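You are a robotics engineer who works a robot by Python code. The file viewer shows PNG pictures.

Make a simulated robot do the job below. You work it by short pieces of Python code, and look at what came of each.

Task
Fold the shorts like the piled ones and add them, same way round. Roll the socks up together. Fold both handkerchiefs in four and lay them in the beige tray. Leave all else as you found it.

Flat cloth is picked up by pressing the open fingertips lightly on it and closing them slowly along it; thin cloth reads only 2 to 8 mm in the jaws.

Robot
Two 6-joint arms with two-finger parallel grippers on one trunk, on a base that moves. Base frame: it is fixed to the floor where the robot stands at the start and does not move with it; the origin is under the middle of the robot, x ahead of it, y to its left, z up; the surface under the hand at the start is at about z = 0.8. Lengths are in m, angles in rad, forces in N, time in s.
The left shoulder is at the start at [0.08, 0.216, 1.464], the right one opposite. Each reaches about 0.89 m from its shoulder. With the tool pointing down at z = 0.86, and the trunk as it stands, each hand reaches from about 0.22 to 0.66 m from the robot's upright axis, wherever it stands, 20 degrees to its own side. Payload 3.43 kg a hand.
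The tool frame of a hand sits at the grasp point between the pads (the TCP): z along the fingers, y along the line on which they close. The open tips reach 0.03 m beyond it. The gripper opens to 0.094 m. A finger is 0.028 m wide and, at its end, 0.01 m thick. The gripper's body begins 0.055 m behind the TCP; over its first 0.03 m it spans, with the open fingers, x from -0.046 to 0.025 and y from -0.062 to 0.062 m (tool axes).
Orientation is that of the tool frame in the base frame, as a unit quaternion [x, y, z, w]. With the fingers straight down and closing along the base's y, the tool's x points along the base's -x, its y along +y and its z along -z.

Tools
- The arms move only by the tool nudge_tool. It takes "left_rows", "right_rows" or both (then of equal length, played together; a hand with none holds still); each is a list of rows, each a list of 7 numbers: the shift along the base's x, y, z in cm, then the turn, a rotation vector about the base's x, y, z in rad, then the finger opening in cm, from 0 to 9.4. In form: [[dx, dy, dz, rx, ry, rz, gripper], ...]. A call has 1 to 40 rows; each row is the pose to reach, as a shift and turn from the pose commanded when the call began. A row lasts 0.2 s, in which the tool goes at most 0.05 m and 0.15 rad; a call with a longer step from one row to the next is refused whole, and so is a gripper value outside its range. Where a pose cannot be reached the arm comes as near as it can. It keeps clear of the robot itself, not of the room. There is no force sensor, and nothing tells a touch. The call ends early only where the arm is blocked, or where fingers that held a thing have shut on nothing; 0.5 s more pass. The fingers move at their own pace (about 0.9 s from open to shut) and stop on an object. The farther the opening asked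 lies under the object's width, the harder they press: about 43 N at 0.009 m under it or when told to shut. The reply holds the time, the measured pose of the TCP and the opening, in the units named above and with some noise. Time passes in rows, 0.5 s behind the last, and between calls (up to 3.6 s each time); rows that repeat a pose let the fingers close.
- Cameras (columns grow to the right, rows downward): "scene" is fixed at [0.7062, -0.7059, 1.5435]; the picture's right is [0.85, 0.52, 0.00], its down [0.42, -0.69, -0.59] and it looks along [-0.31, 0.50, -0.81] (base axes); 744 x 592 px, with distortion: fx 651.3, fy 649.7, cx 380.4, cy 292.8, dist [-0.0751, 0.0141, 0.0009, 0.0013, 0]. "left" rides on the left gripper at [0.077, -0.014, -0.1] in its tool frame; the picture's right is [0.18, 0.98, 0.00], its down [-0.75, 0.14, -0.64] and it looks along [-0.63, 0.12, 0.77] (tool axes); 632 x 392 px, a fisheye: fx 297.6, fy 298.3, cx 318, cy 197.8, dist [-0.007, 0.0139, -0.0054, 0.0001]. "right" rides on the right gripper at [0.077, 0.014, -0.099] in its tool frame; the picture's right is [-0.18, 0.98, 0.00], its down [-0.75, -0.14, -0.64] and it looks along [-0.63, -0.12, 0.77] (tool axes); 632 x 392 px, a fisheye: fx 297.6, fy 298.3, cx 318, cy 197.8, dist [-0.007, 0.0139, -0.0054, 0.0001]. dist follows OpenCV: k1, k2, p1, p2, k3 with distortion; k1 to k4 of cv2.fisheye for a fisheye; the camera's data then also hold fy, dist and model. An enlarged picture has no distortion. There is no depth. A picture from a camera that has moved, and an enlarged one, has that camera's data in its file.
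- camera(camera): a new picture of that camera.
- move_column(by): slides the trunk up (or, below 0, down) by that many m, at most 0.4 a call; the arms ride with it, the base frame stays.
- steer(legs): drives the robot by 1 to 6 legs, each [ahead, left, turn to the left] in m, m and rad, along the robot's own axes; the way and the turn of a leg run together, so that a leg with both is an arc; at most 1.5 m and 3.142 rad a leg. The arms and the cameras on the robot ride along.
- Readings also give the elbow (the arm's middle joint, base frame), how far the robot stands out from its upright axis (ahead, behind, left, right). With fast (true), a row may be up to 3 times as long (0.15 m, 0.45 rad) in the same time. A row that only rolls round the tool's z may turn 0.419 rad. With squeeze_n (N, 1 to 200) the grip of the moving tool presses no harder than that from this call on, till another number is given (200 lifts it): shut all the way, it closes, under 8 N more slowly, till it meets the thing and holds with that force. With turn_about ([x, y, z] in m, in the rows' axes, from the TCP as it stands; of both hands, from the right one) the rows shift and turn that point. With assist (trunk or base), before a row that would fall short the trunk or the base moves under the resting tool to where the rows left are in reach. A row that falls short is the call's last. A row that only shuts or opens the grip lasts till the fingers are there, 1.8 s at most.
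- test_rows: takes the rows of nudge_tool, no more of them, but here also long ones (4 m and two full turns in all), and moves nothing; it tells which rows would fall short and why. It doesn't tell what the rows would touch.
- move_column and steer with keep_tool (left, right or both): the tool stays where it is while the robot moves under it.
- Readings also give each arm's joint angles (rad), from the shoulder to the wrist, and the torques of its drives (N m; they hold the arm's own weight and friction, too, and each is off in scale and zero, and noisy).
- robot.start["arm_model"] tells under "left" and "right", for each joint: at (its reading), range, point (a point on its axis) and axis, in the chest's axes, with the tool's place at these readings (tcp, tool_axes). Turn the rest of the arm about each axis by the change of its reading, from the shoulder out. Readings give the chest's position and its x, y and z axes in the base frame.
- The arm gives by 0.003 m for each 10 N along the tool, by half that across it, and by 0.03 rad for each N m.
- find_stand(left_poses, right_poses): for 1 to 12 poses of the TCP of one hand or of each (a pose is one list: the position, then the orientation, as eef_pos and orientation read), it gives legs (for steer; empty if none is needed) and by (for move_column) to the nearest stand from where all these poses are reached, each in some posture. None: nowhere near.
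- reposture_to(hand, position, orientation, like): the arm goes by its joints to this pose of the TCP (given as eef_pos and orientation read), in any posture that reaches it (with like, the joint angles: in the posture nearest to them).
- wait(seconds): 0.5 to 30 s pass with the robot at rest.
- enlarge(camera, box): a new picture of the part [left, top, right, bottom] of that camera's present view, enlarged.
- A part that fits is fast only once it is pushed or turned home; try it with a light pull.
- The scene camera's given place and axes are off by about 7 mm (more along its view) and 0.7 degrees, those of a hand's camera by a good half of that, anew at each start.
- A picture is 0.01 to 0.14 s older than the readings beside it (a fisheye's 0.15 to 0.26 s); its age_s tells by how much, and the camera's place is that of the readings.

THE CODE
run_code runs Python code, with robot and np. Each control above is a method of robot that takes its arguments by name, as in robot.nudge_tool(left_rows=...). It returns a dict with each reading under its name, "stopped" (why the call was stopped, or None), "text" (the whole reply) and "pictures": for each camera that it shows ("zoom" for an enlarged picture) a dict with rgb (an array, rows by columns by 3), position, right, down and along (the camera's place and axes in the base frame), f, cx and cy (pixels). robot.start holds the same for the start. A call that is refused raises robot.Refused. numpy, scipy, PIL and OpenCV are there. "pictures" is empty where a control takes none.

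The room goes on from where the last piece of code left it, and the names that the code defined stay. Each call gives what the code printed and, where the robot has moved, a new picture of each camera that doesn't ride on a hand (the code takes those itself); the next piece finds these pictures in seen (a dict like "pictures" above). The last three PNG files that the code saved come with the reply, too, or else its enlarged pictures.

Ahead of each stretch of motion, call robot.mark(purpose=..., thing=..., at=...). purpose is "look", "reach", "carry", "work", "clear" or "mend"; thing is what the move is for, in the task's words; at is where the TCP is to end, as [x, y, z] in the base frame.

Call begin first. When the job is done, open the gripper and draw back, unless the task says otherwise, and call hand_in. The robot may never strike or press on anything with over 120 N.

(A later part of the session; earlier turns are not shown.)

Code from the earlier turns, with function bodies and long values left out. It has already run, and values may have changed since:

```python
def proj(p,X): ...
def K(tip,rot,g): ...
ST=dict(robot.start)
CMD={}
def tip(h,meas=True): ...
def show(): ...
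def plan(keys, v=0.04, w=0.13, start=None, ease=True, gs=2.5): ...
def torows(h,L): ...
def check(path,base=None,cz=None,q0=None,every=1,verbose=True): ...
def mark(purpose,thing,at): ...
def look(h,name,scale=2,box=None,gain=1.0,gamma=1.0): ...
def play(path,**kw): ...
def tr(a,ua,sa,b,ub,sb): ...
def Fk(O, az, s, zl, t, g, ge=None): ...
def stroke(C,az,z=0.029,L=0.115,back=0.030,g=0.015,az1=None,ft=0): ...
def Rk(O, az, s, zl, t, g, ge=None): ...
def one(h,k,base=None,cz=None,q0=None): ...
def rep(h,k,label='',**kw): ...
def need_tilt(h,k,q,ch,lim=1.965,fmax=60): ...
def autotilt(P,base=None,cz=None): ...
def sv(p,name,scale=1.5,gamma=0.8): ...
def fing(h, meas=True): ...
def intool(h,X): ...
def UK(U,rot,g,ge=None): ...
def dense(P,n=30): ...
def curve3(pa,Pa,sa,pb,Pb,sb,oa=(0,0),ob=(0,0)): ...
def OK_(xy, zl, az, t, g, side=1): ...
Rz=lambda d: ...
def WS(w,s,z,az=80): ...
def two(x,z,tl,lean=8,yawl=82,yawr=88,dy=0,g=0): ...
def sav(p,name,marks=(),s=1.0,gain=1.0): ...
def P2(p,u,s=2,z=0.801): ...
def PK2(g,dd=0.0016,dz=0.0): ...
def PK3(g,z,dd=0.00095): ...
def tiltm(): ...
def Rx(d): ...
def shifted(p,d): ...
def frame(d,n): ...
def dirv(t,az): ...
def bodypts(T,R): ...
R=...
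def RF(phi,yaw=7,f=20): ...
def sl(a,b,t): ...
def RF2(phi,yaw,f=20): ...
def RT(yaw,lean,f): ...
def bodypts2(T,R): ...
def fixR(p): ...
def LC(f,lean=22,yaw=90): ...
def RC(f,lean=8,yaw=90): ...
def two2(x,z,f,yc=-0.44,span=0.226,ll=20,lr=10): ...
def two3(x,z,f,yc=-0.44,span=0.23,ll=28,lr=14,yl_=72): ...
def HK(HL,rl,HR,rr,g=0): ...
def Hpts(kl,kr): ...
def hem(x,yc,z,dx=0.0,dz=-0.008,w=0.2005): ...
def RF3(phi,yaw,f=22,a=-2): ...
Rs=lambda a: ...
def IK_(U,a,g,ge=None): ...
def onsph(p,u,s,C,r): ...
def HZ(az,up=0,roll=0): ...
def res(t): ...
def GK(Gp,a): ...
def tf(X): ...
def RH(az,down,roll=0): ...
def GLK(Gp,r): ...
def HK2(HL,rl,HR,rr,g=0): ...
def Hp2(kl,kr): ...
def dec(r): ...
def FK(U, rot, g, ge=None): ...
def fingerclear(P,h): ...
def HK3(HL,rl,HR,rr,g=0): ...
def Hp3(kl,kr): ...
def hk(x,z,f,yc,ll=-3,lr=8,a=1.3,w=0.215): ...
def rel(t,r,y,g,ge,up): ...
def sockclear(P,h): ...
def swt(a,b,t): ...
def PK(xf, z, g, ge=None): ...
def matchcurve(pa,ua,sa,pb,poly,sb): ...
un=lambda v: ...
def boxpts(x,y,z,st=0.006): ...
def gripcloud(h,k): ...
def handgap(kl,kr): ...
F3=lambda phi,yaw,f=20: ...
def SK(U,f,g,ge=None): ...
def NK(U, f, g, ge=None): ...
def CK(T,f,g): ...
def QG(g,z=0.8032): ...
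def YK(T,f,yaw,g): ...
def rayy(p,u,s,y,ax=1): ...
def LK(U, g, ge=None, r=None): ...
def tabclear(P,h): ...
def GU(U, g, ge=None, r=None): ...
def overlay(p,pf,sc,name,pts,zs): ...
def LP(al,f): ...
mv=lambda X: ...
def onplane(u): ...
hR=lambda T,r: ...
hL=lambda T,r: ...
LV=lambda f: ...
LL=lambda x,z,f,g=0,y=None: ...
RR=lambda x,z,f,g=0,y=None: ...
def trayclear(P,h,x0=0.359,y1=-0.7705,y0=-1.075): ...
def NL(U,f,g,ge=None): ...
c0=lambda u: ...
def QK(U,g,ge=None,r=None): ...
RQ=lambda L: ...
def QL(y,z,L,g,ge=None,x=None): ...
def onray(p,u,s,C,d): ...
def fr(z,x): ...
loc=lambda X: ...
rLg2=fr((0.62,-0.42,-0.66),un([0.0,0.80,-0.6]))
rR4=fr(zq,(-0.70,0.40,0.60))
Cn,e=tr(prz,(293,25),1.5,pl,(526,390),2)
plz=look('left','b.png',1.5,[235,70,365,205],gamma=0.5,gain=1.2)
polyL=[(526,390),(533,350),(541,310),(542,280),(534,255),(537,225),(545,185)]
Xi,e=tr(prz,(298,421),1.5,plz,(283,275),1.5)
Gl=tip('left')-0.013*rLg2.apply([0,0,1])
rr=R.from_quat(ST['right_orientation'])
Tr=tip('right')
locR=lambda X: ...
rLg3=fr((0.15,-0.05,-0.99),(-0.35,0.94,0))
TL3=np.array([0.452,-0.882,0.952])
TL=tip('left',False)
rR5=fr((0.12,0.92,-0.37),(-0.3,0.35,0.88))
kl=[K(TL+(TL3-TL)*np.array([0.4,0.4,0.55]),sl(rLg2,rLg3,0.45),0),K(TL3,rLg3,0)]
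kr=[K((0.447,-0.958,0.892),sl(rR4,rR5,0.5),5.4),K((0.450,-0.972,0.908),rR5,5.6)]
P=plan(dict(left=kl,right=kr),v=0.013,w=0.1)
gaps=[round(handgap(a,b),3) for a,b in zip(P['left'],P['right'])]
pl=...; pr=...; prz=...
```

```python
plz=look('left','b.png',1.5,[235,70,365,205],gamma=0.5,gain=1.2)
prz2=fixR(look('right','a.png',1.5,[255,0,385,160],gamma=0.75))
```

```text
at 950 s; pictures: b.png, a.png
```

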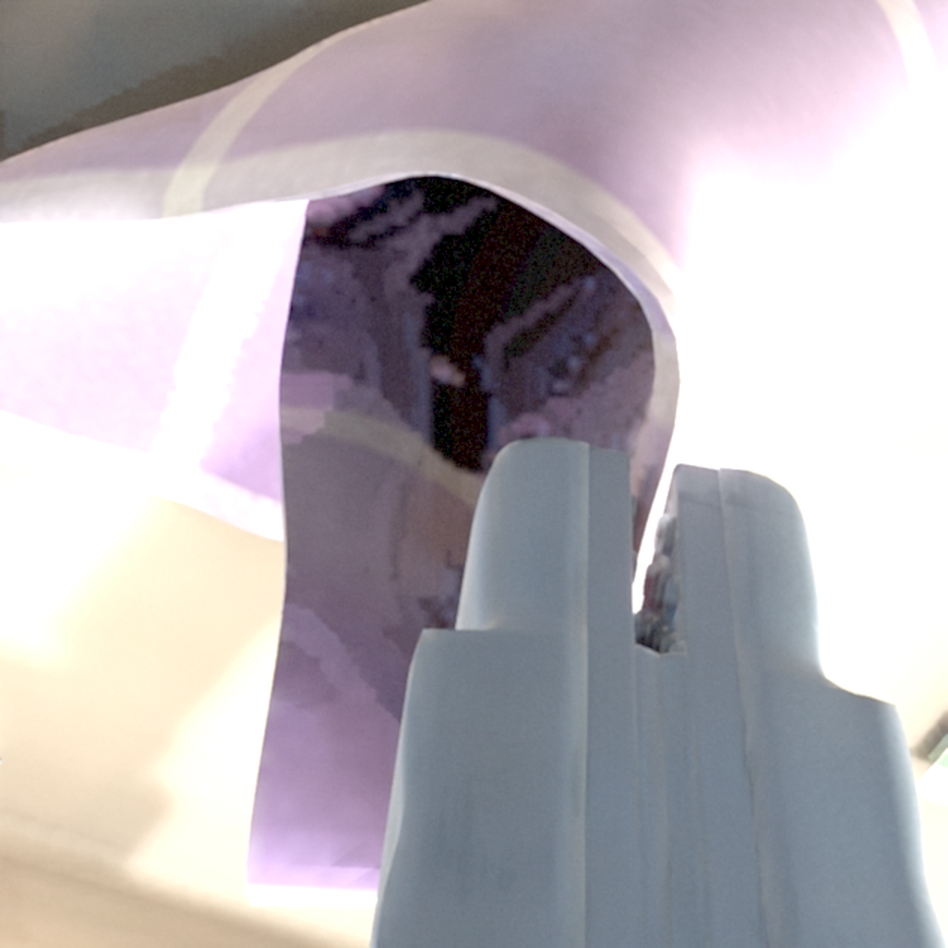

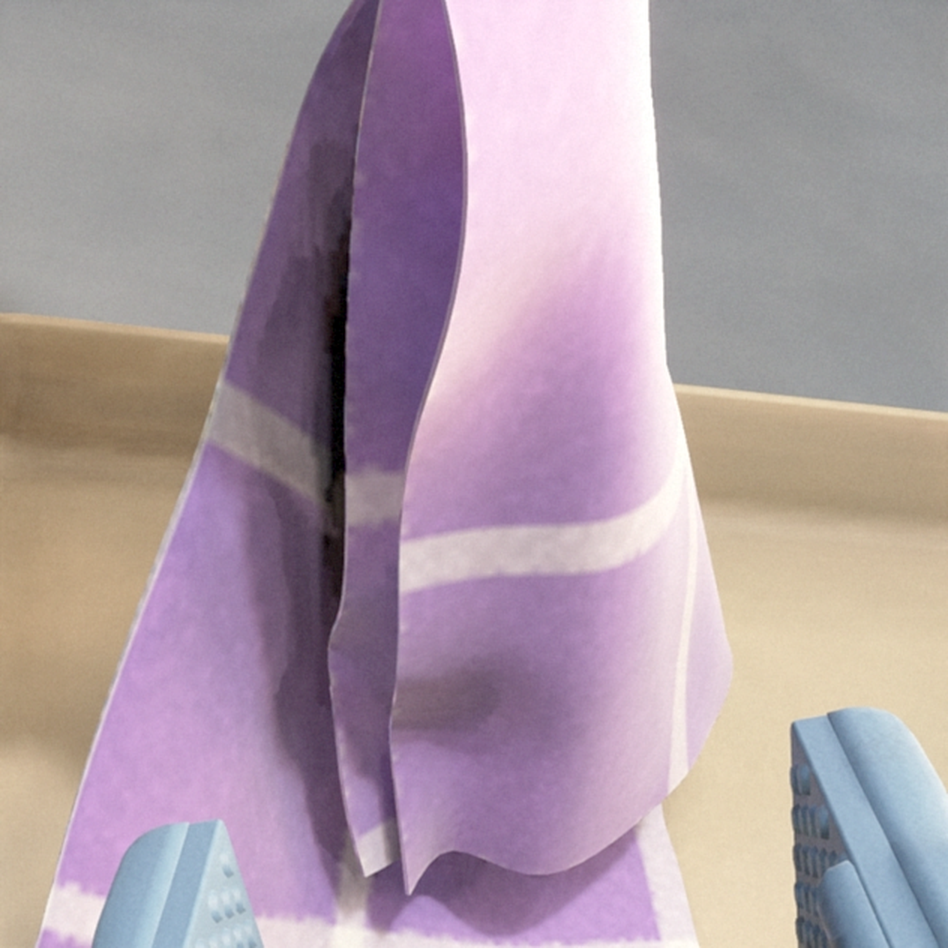

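```python
Cn,e=tr(prz,(402,-8),1.5,plz,(247,892),1.5); print('corner',Cn,e)
Xi,e=tr(prz2,(346,500),1.5,plz,(281,418),1.5); print('inner',Xi,e,np.linalg.norm(Xi-Cn))
polyS=[(281,418),(330,423),(380,436),(420,455),(480,495)]
print(matchcurve(prz2,(402,492),1.5,plz,polyS,1.5))
# the outer stripe in the right picture, matched with the inner stripe seen from behind (a few mm apart)
for u in [(400,566),(470,552),(540,549),(600,545),(650,525)]: print(u,matchcurve(prz2,u,1.5,plz,polyS+[(540,530),(600,560)],1.5))
for d in (0.060,0.063,0.066): print(d,'outer',onray(prz2,(400,566),1.5,Cn,d)[1])
for d in (0.125,0.132): print(d,'far corners',onray(prz2,(365,877),1.5,Cn,d)[1],onray(prz2,(409,894),1.5,Cn,d)[1])
print('right end',P2(pr,(775,460),2,0.806),P2(pr,(604,482),2,0.806),P2(pl,(392,253),2,0.808))
print(prz2['position'],plz['position'])
```

```text
corner [ 0.4349 -0.9095  0.9641] 0.0008
inner [ 0.4355 -0.906   0.9016] 0.0009 0.06260079871694929
(array([ 0.4437, -0.9033,  0.9017]), 0.0, array([376., 435.]))
(400, 566) (array([ 0.4443, -0.9081,  0.894 ]), 0.0, array([359., 431.]))
(470, 552) (array([ 0.4535, -0.9071,  0.8963]), 0.0, array([442., 470.]))
(540, 549) (array([ 0.4627, -0.9076,  0.8982]), 0.0, array([518., 517.]))
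(600, 545) (array([ 0.4706, -0.9075,  0.8996]), 0.0, array([582., 551.]))
(650, 525) (array([ 0.4745, -0.9068,  0.9019]), 0.0024, array([600., 560.]))
0.06 outer [0.4421, -0.922, 0.9059]
0.063 outer [0.4427, -0.9176, 0.9021]
0.066 outer [0.4434, -0.9137, 0.8988]
0.125 far corners [0.4447, -0.9183, 0.8398] [0.4516, -0.9222, 0.8409]
0.132 far corners [0.4457, -0.9128, 0.8326] [0.4529, -0.9167, 0.8335]
right end [ 0.5226 -0.9769  0.806 ] [ 0.4489 -0.9852  0.806 ] [ 0.3877 -0.9935  0.808 ]
[ 0.4201 -1.062   1.0255] [ 0.3929 -0.8087  1.0688]
at 950 s; pictures: none, as the robot has not moved
```

```python
rLg4=Rz(30)*rLg3
zq=un([0.60,0.78,-0.19]); rR6=fr(zq,(0,0,1)); Em=np.array([0.452,-0.914,0.902])
kl=[K(TL3+[0.001,0,0],Rz(16)*rLg3,0),K(TL3+[0.002,0,0],rLg4,0)]
kr=[K((0.440,-0.962,0.909),sl(rR5,rR6,0.55),5.0),K(Em-0.028*zq,rR6,4.4)]
P=plan(dict(left=kl,right=kr),v=0.013,w=0.1); print(len(P['right'])); q=check(P,every=3)
gaps=[round(handgap(a,b),3) for a,b in zip(P['left'],P['right'])]; print(gaps,trayclear(P,'right',y1=-0.774))
kg=K(Em+0.034*zq,rR6,4.4); print('at grip',handgap(kl[-1],kg),trayclear(dict(right=[kg]),'right',y1=-0.774)); check(dict(left=[kl[-1]],right=[kg]),q0=q)
if min(gaps)>0.015:
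    mark('reach','purple handkerchief',kr[-1][0])
    print(play(P)); show()
    pl=look('left','b.png',2,gain=0.95); pr=fixR(look('right','c.png',2)); prz=fixR(look('right','a.png',1.5,[230,20,420,220],gamma=0.8))
```

```text
8
 0 | l [-0.45  0.11  1.99 -0.03 -1.95 -0.73] e0.000 wall0.315 sill0.26 tab0.224 | r [ 0.14 -0.05  1.56  1.21 -1.54  1.19] e0.000 wall0.319 sill0.27 tab0.100 | gap 0.087
 3 | l [-0.47  0.12  1.98 -0.07 -1.96 -0.51] e0.000 wall0.319 sill0.26 tab0.224 | r [ 0.12 -0.19  1.63  1.33 -1.30  1.32] e0.000 wall0.338 sill0.30 tab0.088 | gap 0.079
 6 | l [-0.49  0.14  1.96 -0.11 -1.97 -0.28] e0.000 wall0.323 sill0.27 tab0.224 | r [-0.04 -0.32  1.69  1.48 -0.91  1.44] e0.000 wall0.350 sill0.32 tab0.079 | gap 0.058
 7 | l [-0.49  0.14  1.96 -0.11 -1.98 -0.24] e0.000 wall0.324 sill0.27 tab0.224 | r [-0.09 -0.34  1.70  1.51 -0.82  1.45] e0.000 wall0.352 sill0.32 tab0.078 | gap 0.054
[0.076, 0.075, 0.073, 0.069, 0.065, 0.06, 0.053, 0.048] [48.5, 45.7, 43.4, 43.4, 40.7, 37.9, 36.8, 36.3]
at grip 0.016269351192165236 [31.0]
 0 | l [-0.49  0.14  1.96 -0.11 -1.98 -0.24] e0.000 wall0.324 sill0.27 tab0.224 | r [-0.27 -0.21  1.56  1.56 -0.65  1.44] e0.000 wall0.315 sill0.29 tab0.066 | gap 0.039
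True
left tip [ 0.4542 -0.8823  0.9512] err mm [ 0.2 -0.3 -0.8] rot 0.002 open 0.0019 q [-0.492, 0.134, 0.0, 1.963, -0.113, -1.974, -0.237] tau [-1.16, 11.4, 1.32, 7.72, -0.09, 0.12, 0.15]
right tip [ 0.4356 -0.9353  0.9066] err mm [ 0.4  0.5 -0.7] rot 0.005 open 0.0444 q [-0.105, -0.342, 0.0, 1.698, 1.504, -0.81, 1.459] tau [0.51, 1.52, -0.21, 5.31, 0.99, -0.2, -0.2]
t 951.6 base [0.0033, -0.9192, -0.014] chest [0.0039, -0.9203, 1.4099]
at 952 s; pictures: scene, b.png, c.png, a.png
```

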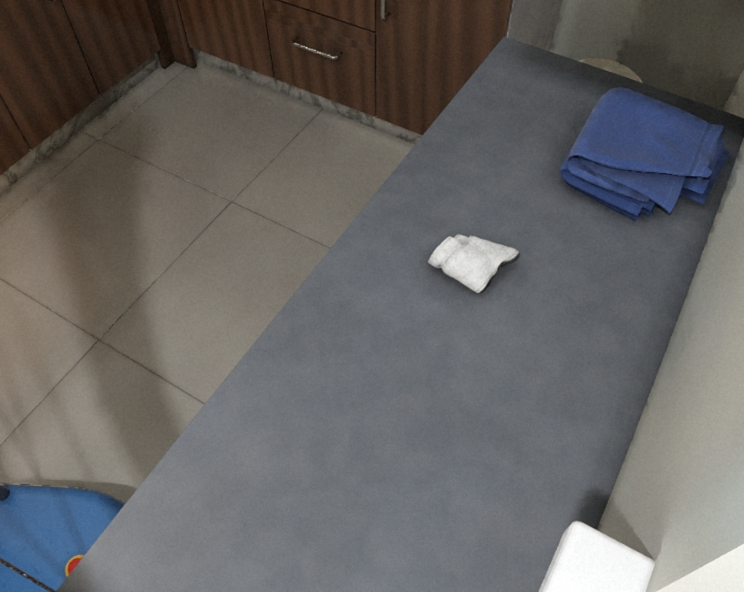

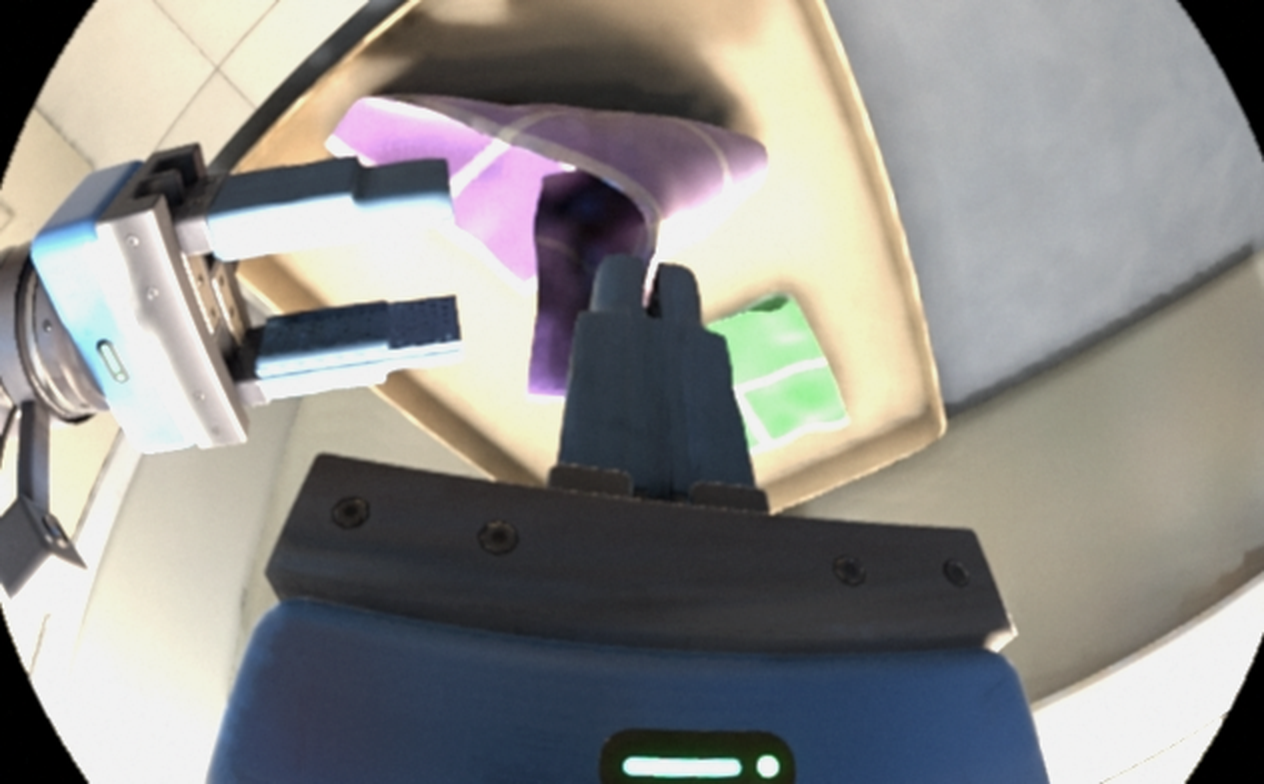

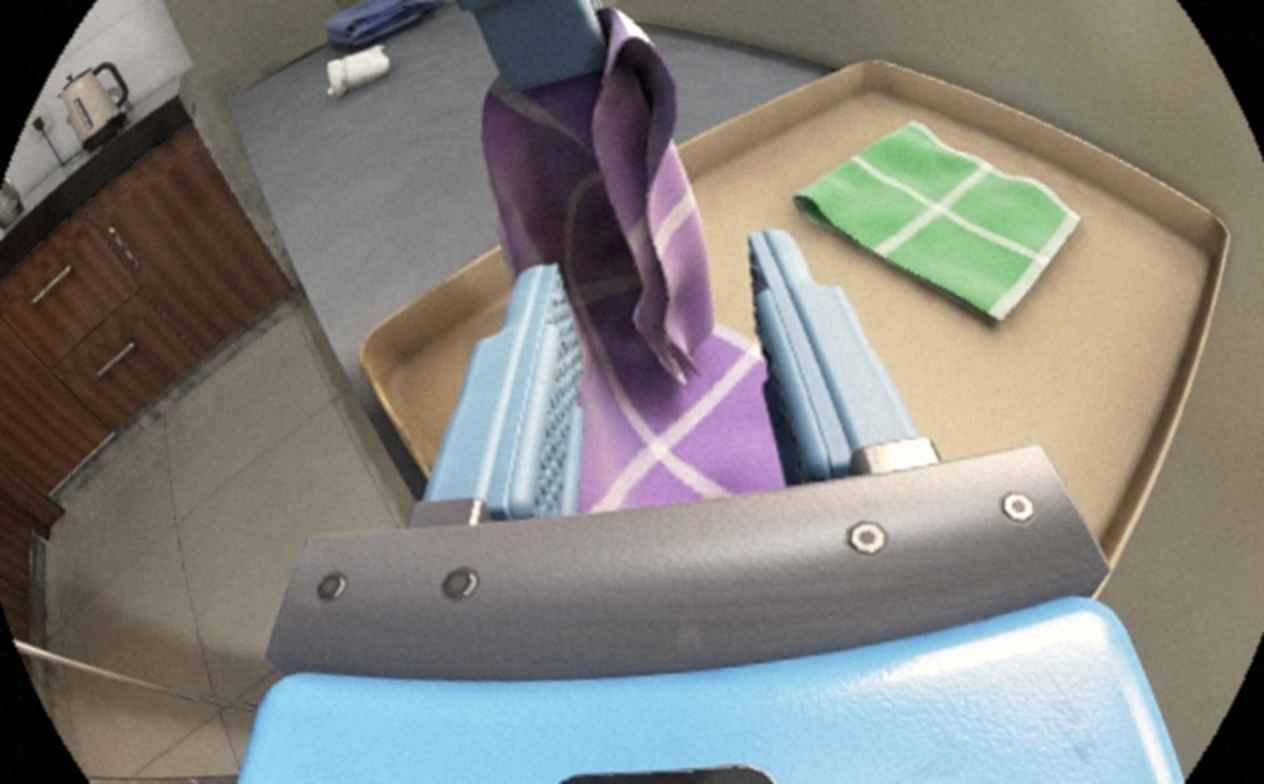

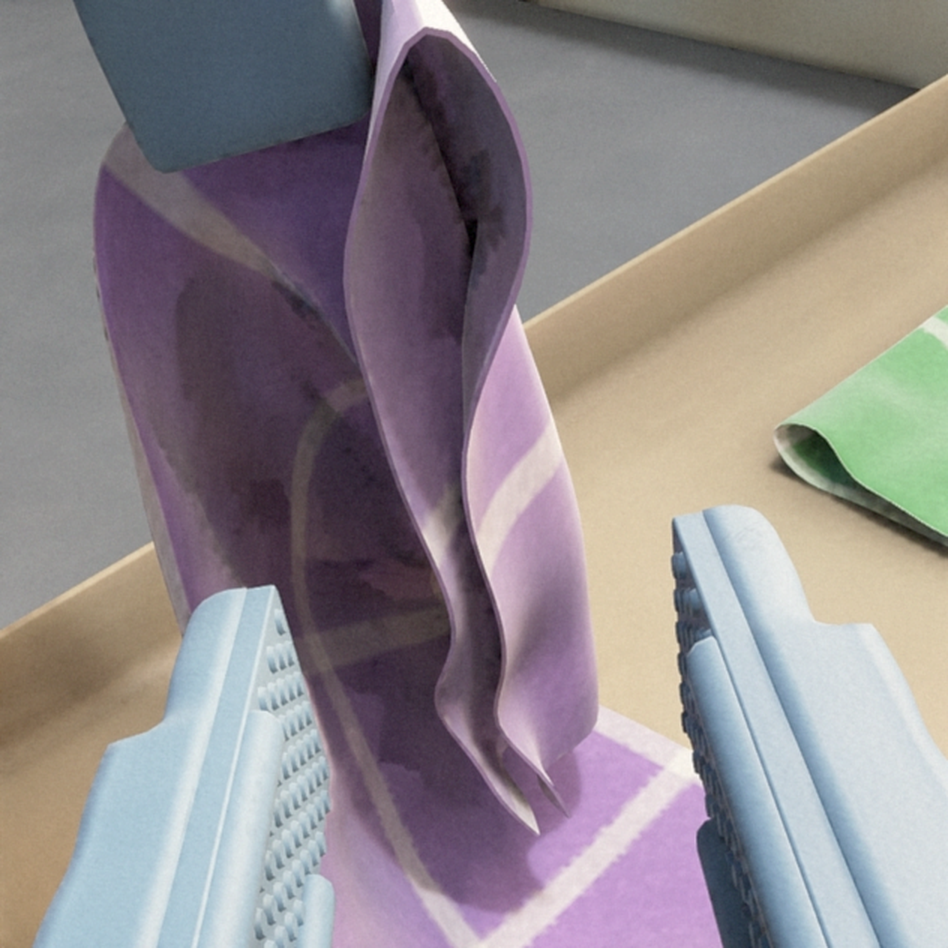

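```python
plz=look('left','b.png',1.5,[235,70,365,205],gamma=0.5,gain=1.2)
rr=R.from_quat(ST['right_orientation']); Tr=tip('right'); locR=lambda X: np.round(rr.inv().apply(np.array(X)-Tr),4)
Cn,e=tr(prz,(424,30),1.5,pl,(529,390),2); print('corner',Cn,e,locR(Cn))
Xi,e=tr(prz,(430,548),1.5,pl,(535,243),2); di=np.linalg.norm(Xi-Cn); print('inner',Xi,e,di,locR(Xi))
for d in (di-0.002,di,di+0.002): X=onray(prz,(481,552),1.5,Cn,d)[1]; print('outer',X,locR(X))
polyL=[(529,390),(534,350),(538,300),(536,260),(533,225),(537,195),(543,176)]
for u in [(352,340),(385,440),(430,548),(452,630),(438,700)]:
    r=matchcurve(prz,u,1.5,pl,polyL,2); print(u,r,locR(r[0]))
r=matchcurve(prz,(345,400),1.5,plz,[(281,418),(330,423),(380,436),(420,455),(480,495),(560,520),(640,480)],1.5); print('cone back',r,locR(r[0]))
```

```text
corner [ 0.4561 -0.9163  0.9631] 0.0033 [0.0608 0.0047 0.0161]
inner [ 0.4485 -0.9108  0.9029] 0.0012 0.0609265951781321 [ 0.0017 -0.0047  0.0275]
outer [0.4528, -0.9185, 0.9043] [0.0024 0.0034 0.0238]
outer [0.4544, -0.9162, 0.9022] [0.0009 0.0033 0.027 ]
outer [0.4559, -0.9141, 0.9002] [-0.0006  0.0032  0.0299]
(352, 340) (array([ 0.4468, -0.9081,  0.9351]), 0.0, array([538., 298.])) [ 0.0335 -0.0077  0.0223]
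(385, 440) (array([ 0.4473, -0.9093,  0.9213]), 0.0001, array([537., 273.])) [ 0.0199 -0.0065  0.0244]
(430, 548) (array([ 0.4491, -0.9117,  0.9042]), 0.0001, array([535., 251.])) [ 0.0029 -0.0037  0.0269]
(452, 630) (array([ 0.449 , -0.9129,  0.8896]), 0.0, array([533., 229.])) [-0.0116 -0.003   0.0288]
(438, 700) (array([ 0.4455, -0.9097,  0.8755]), 0.0001, array([536., 199.])) [-0.0253 -0.0077  0.0319]
cone back (array([ 0.4505, -0.8962,  0.921 ]), 0.0, array([418., 454.])) [ 0.022  -0.012   0.0366]
at 952 s; pictures: b.png
```

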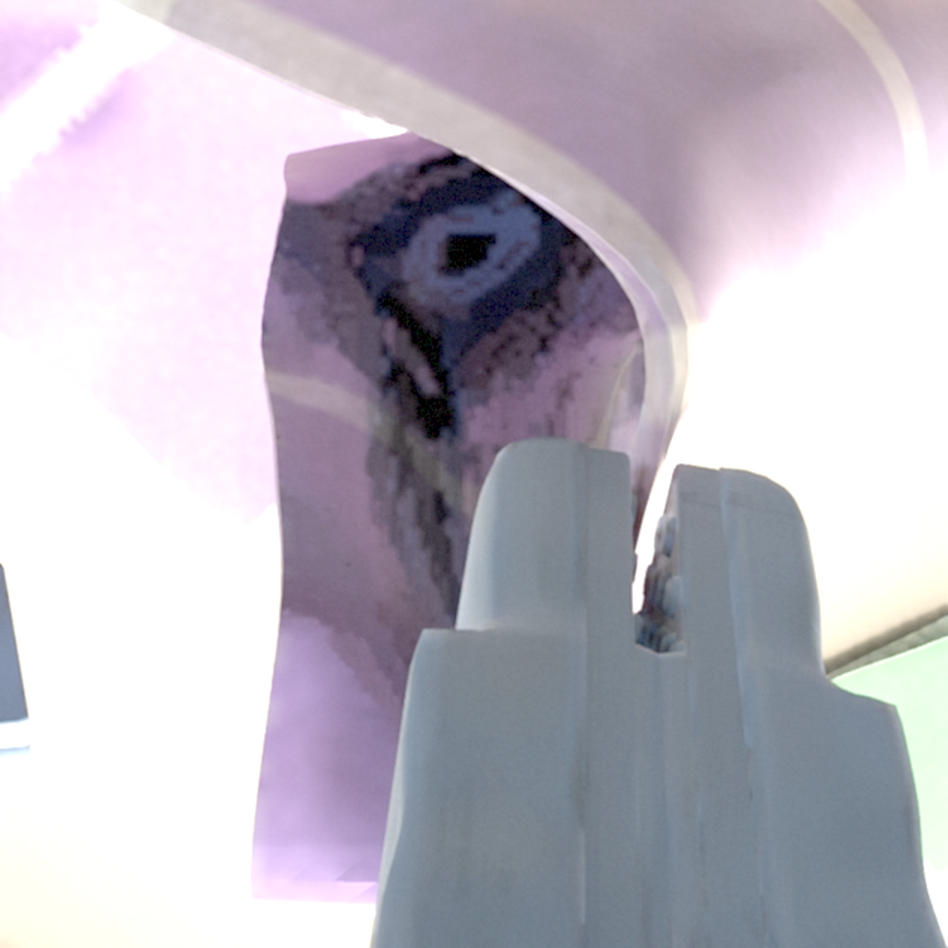

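```python
T0=tip('right',False); M=rR6.as_matrix()
kr=[K(T0+M@np.array([-0.001,0.001,0.028]),rR6,3.4),K(T0+M@np.array([-0.002,0.005,0.058]),rR6,2.4)]
P=plan(dict(right=kr),v=[0.012,0.009],w=0.1,gs=0.6); print(len(P['right']))
gaps=[round(handgap(CMD['left'],k),3) for k in P['right']]; print(gaps)
if min(gaps)>0.011:
    mark('reach','purple handkerchief',kr[-1][0])
    print(play(P)); show()
    pl=look('left','b.png',2,gain=0.95); pr=fixR(look('right','c.png',2)); prz=fixR(look('right','a.png',1.5,[250,80,410,270],gamma=0.8))
    rr=R.from_quat(ST['right_orientation']); Tr=tip('right')
    for zz in (0,-0.02,-0.03,-0.04): print(zz,[np.round(proj(prz,Tr+rr.apply([xx,0,zz]))*1.5).tolist() for xx in (0.014,0,-0.014)])
```

```text
7
[0.044, 0.039, 0.037, 0.037, 0.031, 0.024, 0.021]
True
left tip [ 0.4544 -0.8824  0.9512] err mm [ 0.4 -0.4 -0.8] rot 0.002 open 0.0019 q [-0.492, 0.134, 0.0, 1.963, -0.113, -1.974, -0.241] tau [-0.89, 11.07, 1.27, 8.13, -0.12, 0.13, 0.12]
right tip [ 0.4741 -0.8936  0.8938] err mm [ 0.4  0.4 -0.5] rot 0.003 open 0.0253 q [-0.251, -0.213, 0.0, 1.553, 1.55, -0.667, 1.445] tau [-0.46, 4.06, -0.06, 4.84, 0.89, -0.01, -0.23]
t 953.4 base [0.0033, -0.9191, -0.014] chest [0.0042, -0.9202, 1.4099]
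0 [[422.0, 250.0], [445.0, 368.0], [465.0, 473.0]]
-0.02 [[425.0, 350.0], [450.0, 475.0], [472.0, 584.0]]
-0.03 [[427.0, 409.0], [453.0, 537.0], [476.0, 649.0]]
-0.04 [[429.0, 477.0], [457.0, 608.0], [481.0, 722.0]]
at 954 s; pictures: scene, b.png, c.png, a.png
```

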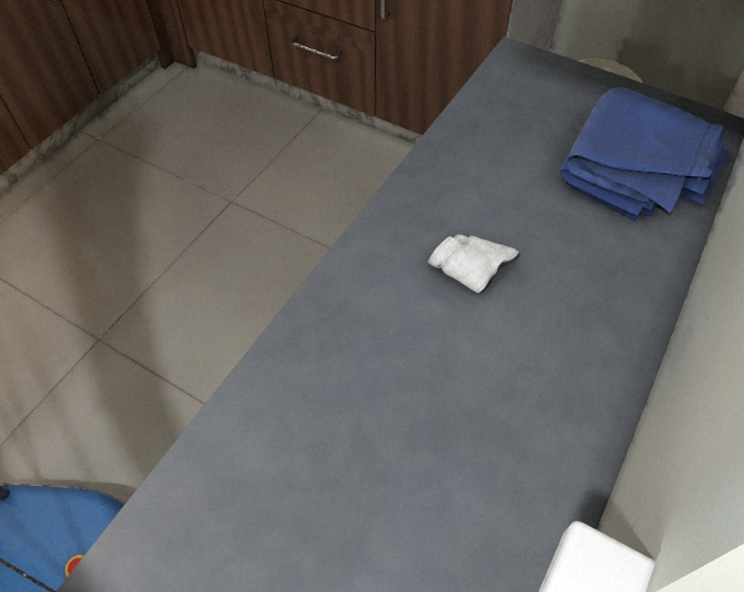

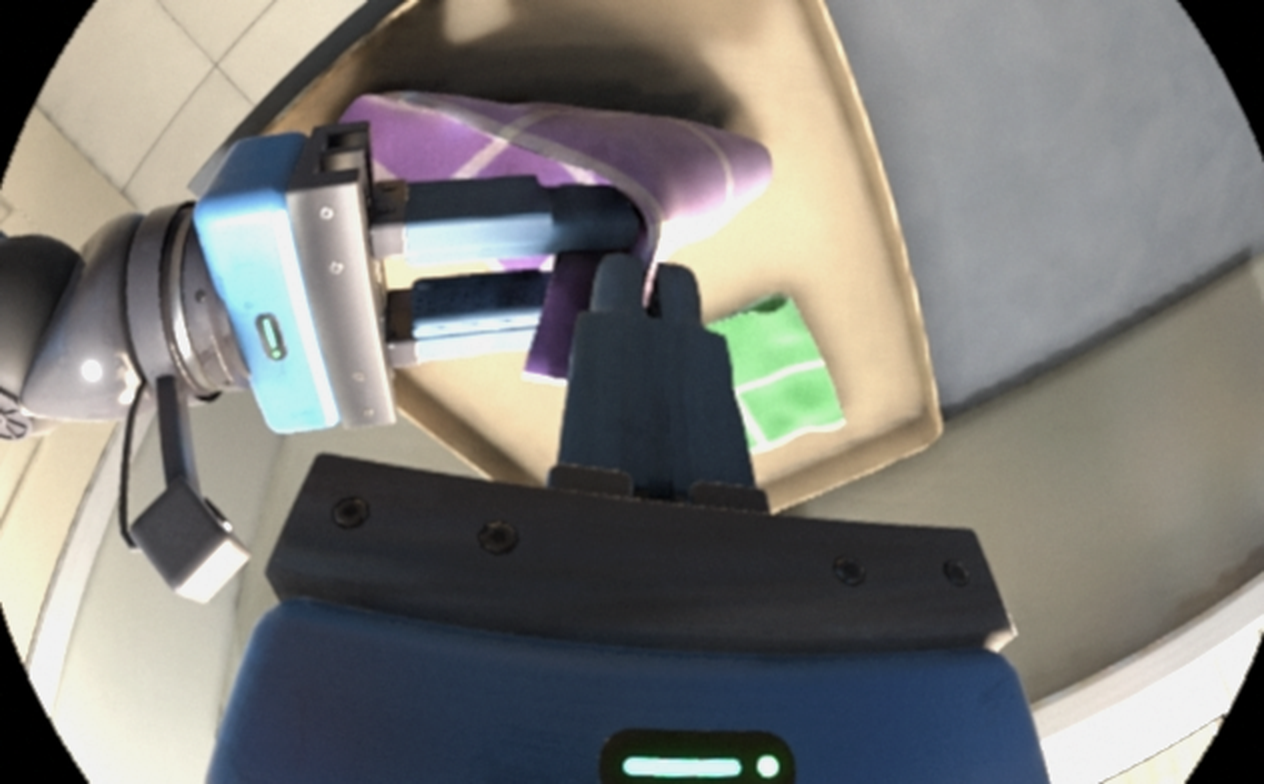

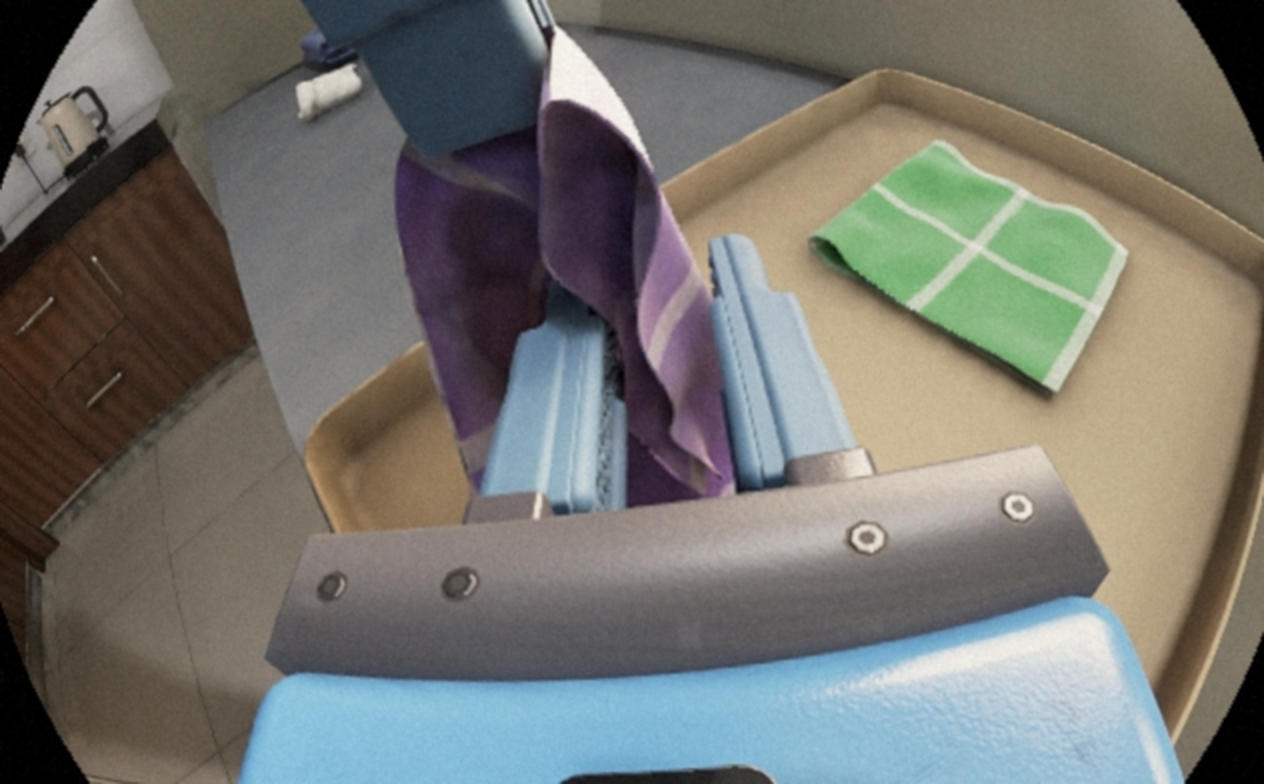

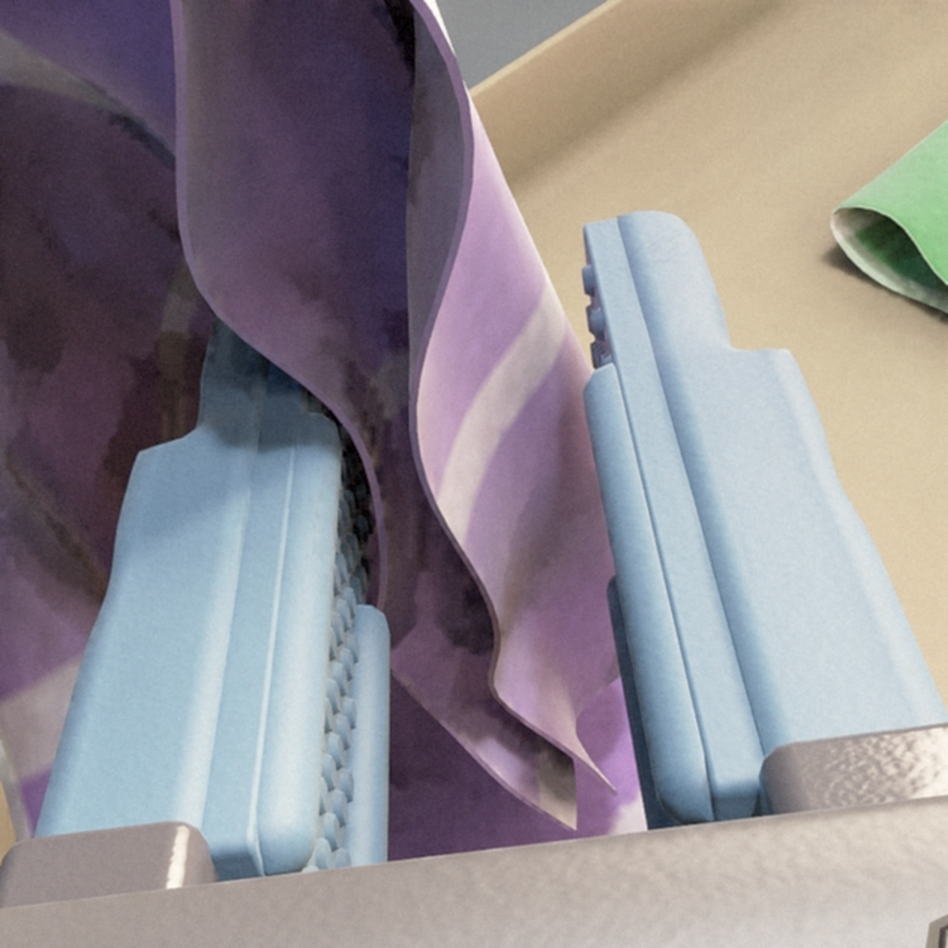

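```python
T0=tip('right',False)
rows=[K(T0+M@np.array([0,0.003,0.001]),rR6,2.3),K(T0+M@np.array([0,0.006,0.004]),rR6,2.0),K(T0+M@np.array([0,0.007,0.007]),rR6,1.9),K(T0+M@np.array([0,0.007,0.009]),rR6,1.9)]
print([round(handgap(CMD['left'],k),3) for k in rows])
mark('reach','purple handkerchief',rows[-1][0])
print(play(dict(right=rows))); show()
pl=look('left','b.png',2,gain=0.95); prz=fixR(look('right','a.png',1.5,[250,80,410,270],gamma=0.7))
```

```text
[0.02, 0.018, 0.017, 0.016]
True
left tip [ 0.4544 -0.8824  0.9512] err mm [ 0.4 -0.4 -0.8] rot 0.002 open 0.0019 q [-0.492, 0.134, 0.0, 1.963, -0.113, -1.974, -0.241] tau [-0.72, 10.89, 1.16, 8.24, -0.11, 0.15, 0.14]
right tip [ 0.485  -0.8904  0.8925] err mm [ 0.4  0.8 -0.1] rot 0.005 open 0.0204 q [-0.253, -0.182, 0.0, 1.522, 1.55, -0.665, 1.445] tau [0.07, 4.58, -0.14, 4.92, 0.91, 0.01, -0.2]
t 954.9 base [0.0033, -0.9191, -0.014] chest [0.0042, -0.9202, 1.4099]
at 955 s; pictures: scene, b.png, a.png
```

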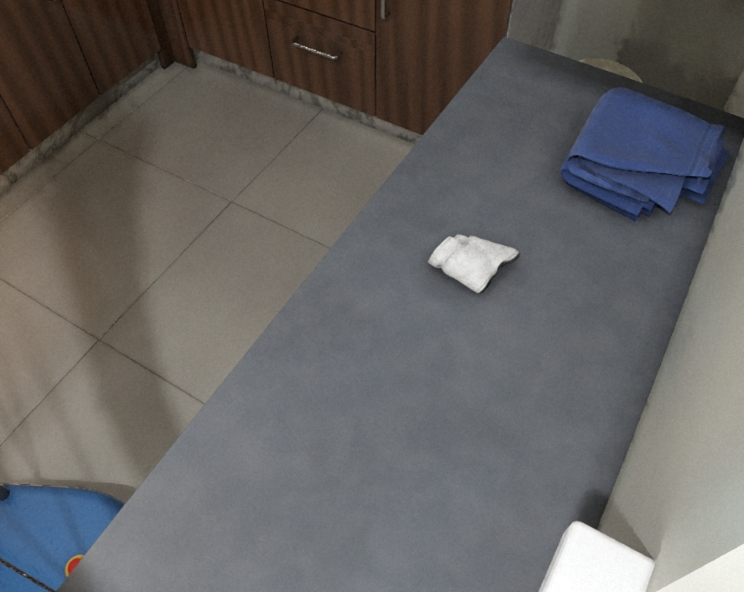

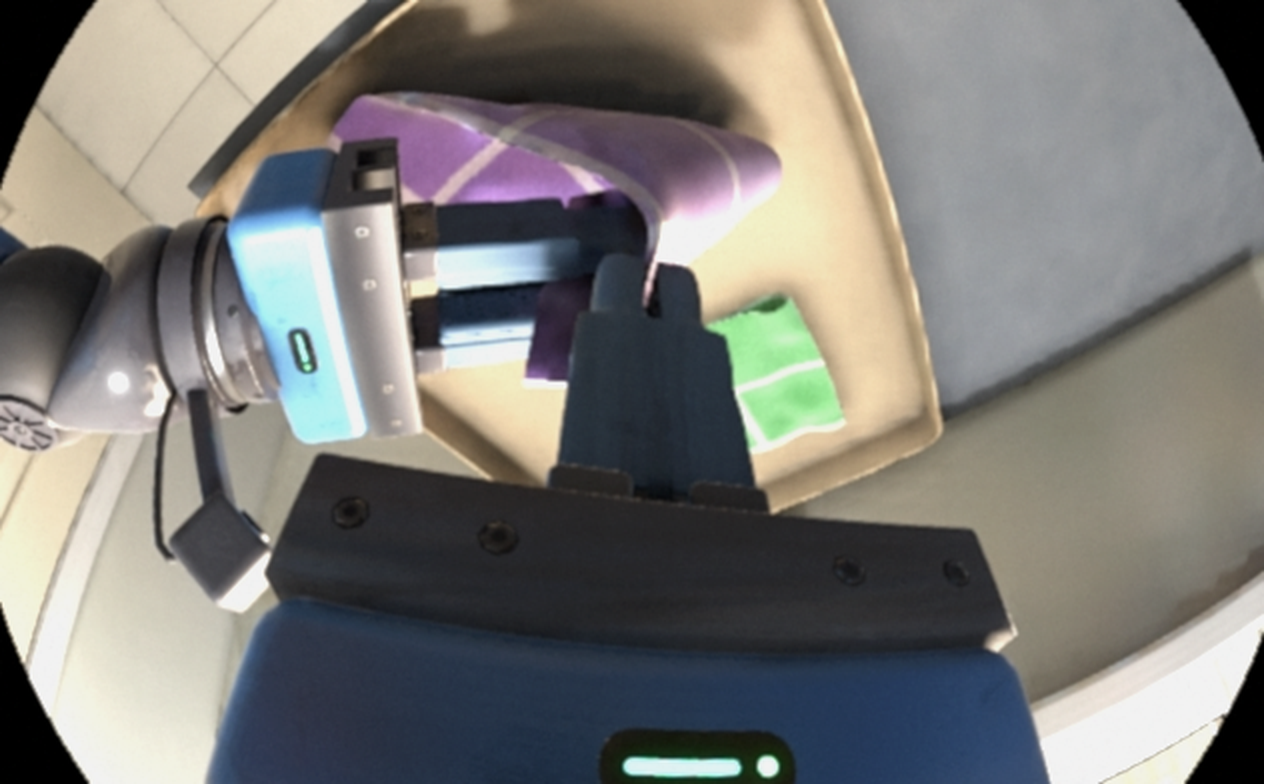

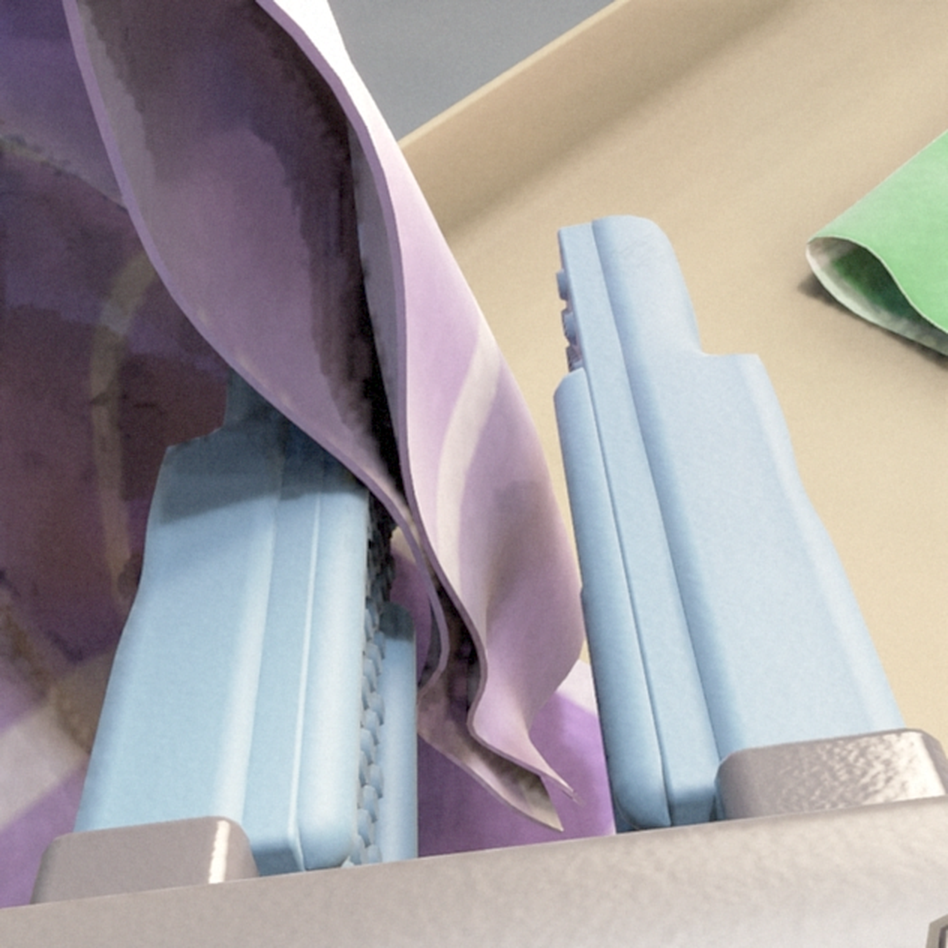

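```python
T0=tip('right',False)
rows=[K(T0-0.001*M[:,1],rR6,1.2),K(T0-0.0015*M[:,1],rR6,0),K(T0-0.0018*M[:,1],rR6,0),K(T0-0.002*M[:,1],rR6,0)]
mark('reach','purple handkerchief',rows[-1][0])
print(play(dict(right=rows))); show()
pl=look('left','b.png',2,gain=0.95); prz=fixR(look('right','a.png',1.5,[230,40,410,270],gamma=0.7))
```

```text
True
left tip [ 0.4544 -0.8824  0.9512] err mm [ 0.4 -0.4 -0.8] rot 0.002 open 0.0019 q [-0.492, 0.134, 0.0, 1.963, -0.113, -1.974, -0.241] tau [-1.07, 11.07, 1.11, 8.12, -0.09, 0.13, 0.13]
right tip [ 0.4834 -0.8892  0.8925] err mm [ 0.4  0.8 -0.2] rot 0.003 open 0.0063 q [-0.258, -0.183, 0.0, 1.517, 1.571, -0.66, 1.422] tau [-0.07, 3.88, 0.0, 5.17, 0.78, -0.16, -0.15]
t 956.0 base [0.0033, -0.9192, -0.014] chest [0.0042, -0.9202, 1.4099]
at 957 s; pictures: scene, b.png, a.png
```

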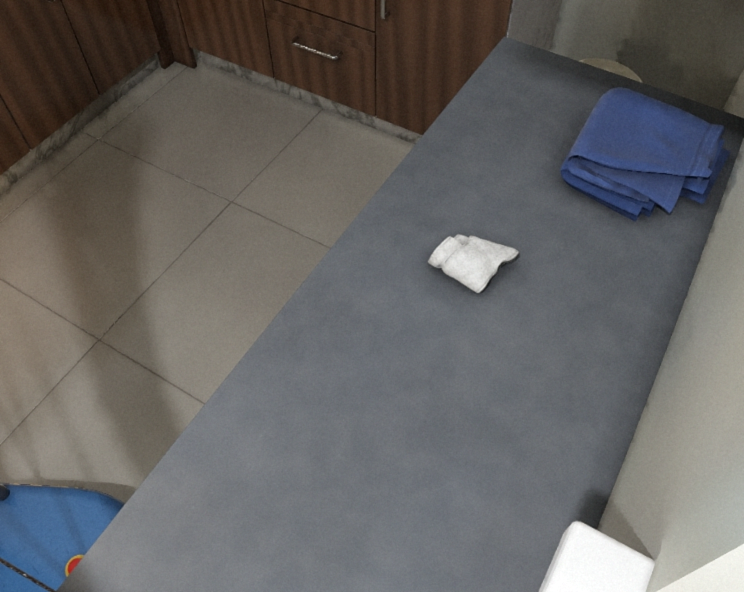

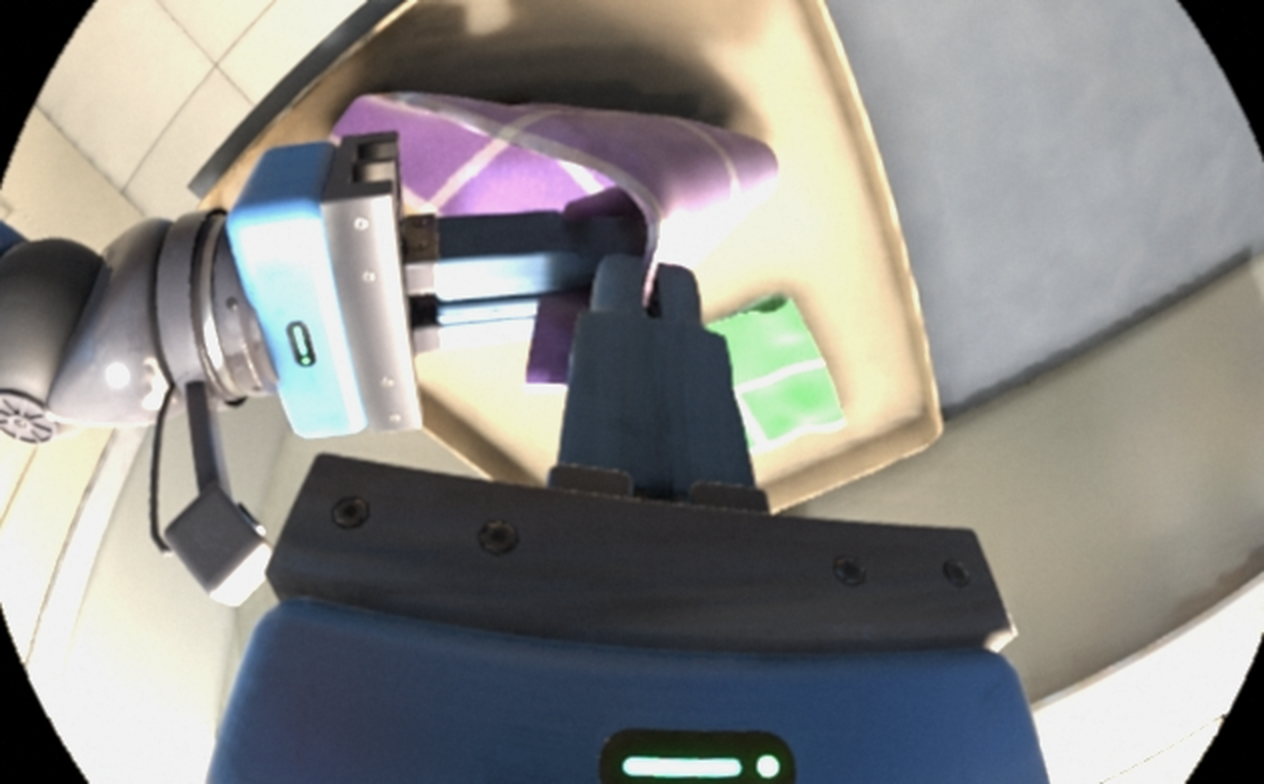

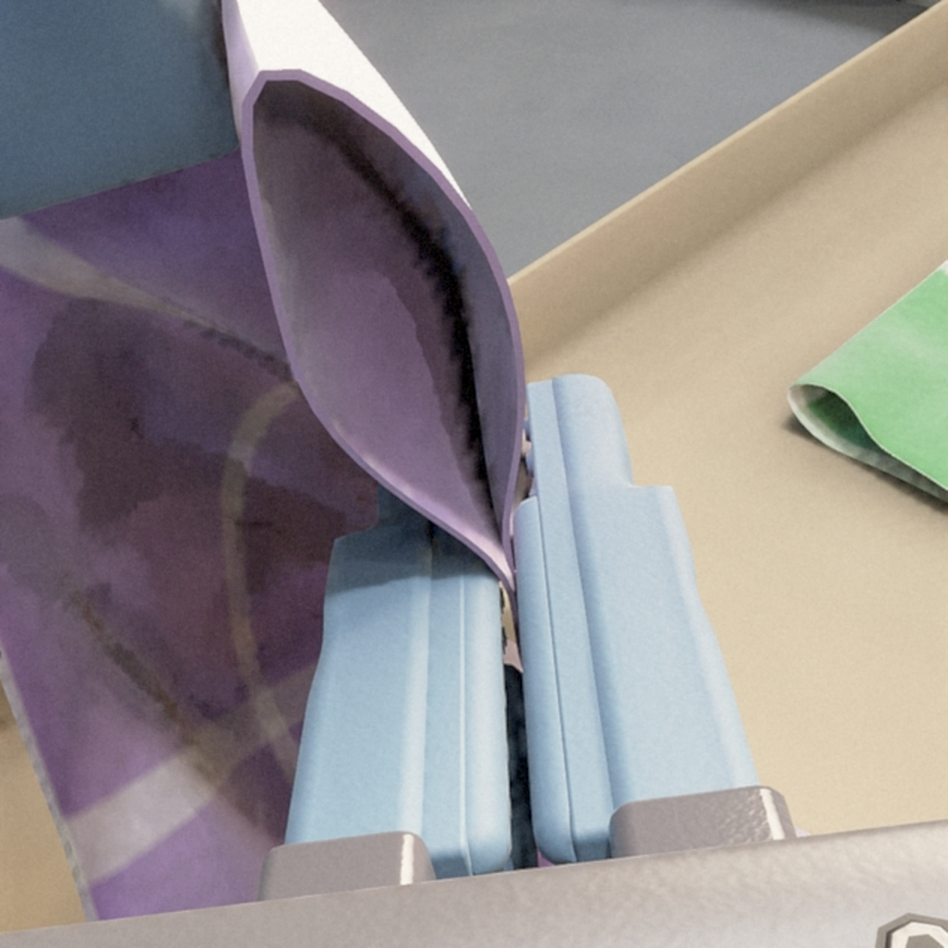

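```python
TL=tip('left',False); zl=rLg4.apply([0,0,1]); rLv=RT(0,26,14)
kl=[K(TL-0.002*zl,rLg4,1.6),K(TL-0.028*zl,rLg4,2.2),K((0.452,-0.835,0.985),sl(rLg4,rLv,0.3),3.0),K((0.465,-0.76,0.975),sl(rLg4,rLv,0.65),4.0),K((0.48,-0.69,0.95),rLv,5.0),K((0.485,-0.675,0.945),rLv,5.4)]
T0=tip('right',False); rA=RT(0,-10,0)
kr=[K(T0,rR6,0),K(T0+[0,0,0.002],rR6,0),K(T0+[-0.002,0.002,0.008],sl(rR6,rA,0.2),0),K((0.478,-0.878,0.912),sl(rR6,rA,0.5),0),K((0.474,-0.858,0.915),sl(rR6,rA,0.82),0),K((0.472,-0.835,0.905),rA,0)]
P=plan(dict(left=kl,right=kr),v=[0.01,0.014,0.022,0.025,0.025,0.012],w=0.125,gs=0.7); print(len(P['right'])); q=check(P,every=3)
gaps=[round(handgap(a,b),3) for a,b in zip(P['left'],P['right'])]; print(gaps)
print(robot.test_rows(left_rows=torows('left',P['left']),right_rows=torows('right',P['right']))['text'])
```

```text
25
 0 | l [-0.49  0.14  1.96 -0.11 -1.98 -0.24] e0.000 wall0.324 sill0.27 tab0.224 | r [-0.25 -0.19  1.52  1.56 -0.67  1.43] e0.000 wall0.322 sill0.30 tab0.063 | gap 0.043
 3 | l [-0.50  0.14  2.01 -0.12 -2.01 -0.24] e0.004 wall0.327 sill0.27 tab0.239 | r [-0.25 -0.19  1.53  1.56 -0.67  1.44] e0.000 wall0.322 sill0.30 tab0.064 | gap 0.051
 6 | l [-0.40  0.11  2.09 -0.01 -2.01 -0.17] e0.009 wall0.331 sill0.27 tab0.254 | r [-0.18 -0.13  1.55  1.36 -0.89  1.41] e0.000 wall0.321 sill0.28 tab0.077 | gap 0.068
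 9 | l [-0.22  0.07  2.14  0.13 -2.01 -0.12] e0.004 wall0.330 sill0.27 tab0.255 | r [-0.15 -0.05  1.57  1.15 -1.14  1.33] e0.000 wall0.302 sill0.26 tab0.100 | gap 0.085
12 | l [-0.05  0.06  2.13  0.25 -1.99 -0.10] e0.000 wall0.323 sill0.26 tab0.246 | r [-0.17  0.05  1.60  0.96 -1.35  1.23] e0.000 wall0.288 sill0.24 tab0.121 | gap 0.096
15 | l [ 0.12  0.04  2.10  0.37 -1.95 -0.09] e0.000 wall0.317 sill0.26 tab0.231 | r [-0.24  0.14  1.61  0.77 -1.52  1.10] e0.000 wall0.282 sill0.23 tab0.140 | gap 0.109
18 | l [ 0.27  0.04  2.02  0.47 -1.90 -0.09] e0.000 wall0.313 sill0.25 tab0.210 | r [-0.35  0.22  1.61  0.57 -1.66  0.95] e0.000 wall0.284 sill0.23 tab0.158 | gap 0.124
21 | l [ 0.36  0.05  1.96  0.53 -1.87 -0.09] e0.000 wall0.310 sill0.25 tab0.197 | r [-0.47  0.29  1.59  0.35 -1.75  0.78] e0.000 wall0.285 sill0.23 tab0.173 | gap 0.119
24 | l [ 0.38  0.07  1.93  0.53 -1.87 -0.11] e0.000 wall0.307 sill0.25 tab0.194 | r [-0.60  0.34  1.52  0.15 -1.76  0.62] e0.000 wall0.291 sill0.23 tab0.175 | gap 0.087
[0.015, 0.015, 0.017, 0.028, 0.037, 0.041, 0.049, 0.059, 0.069, 0.075, 0.08, 0.085, 0.088, 0.092, 0.096, 0.101, 0.107, 0.113, 0.117, 0.119, 0.115, 0.107, 0.098, 0.087, 0.079]
left hand would fall short: row 4, 5, 6, 7, 8, 9, 10 (row 4: joint 5 at its end (1 is at the shoulder); short by 0.006 m and 0.0 rad; another posture of the arm reaches the last pose; with assist the robot looks for a place from which the rows are in reach)
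at 957 s; pictures: scene
```

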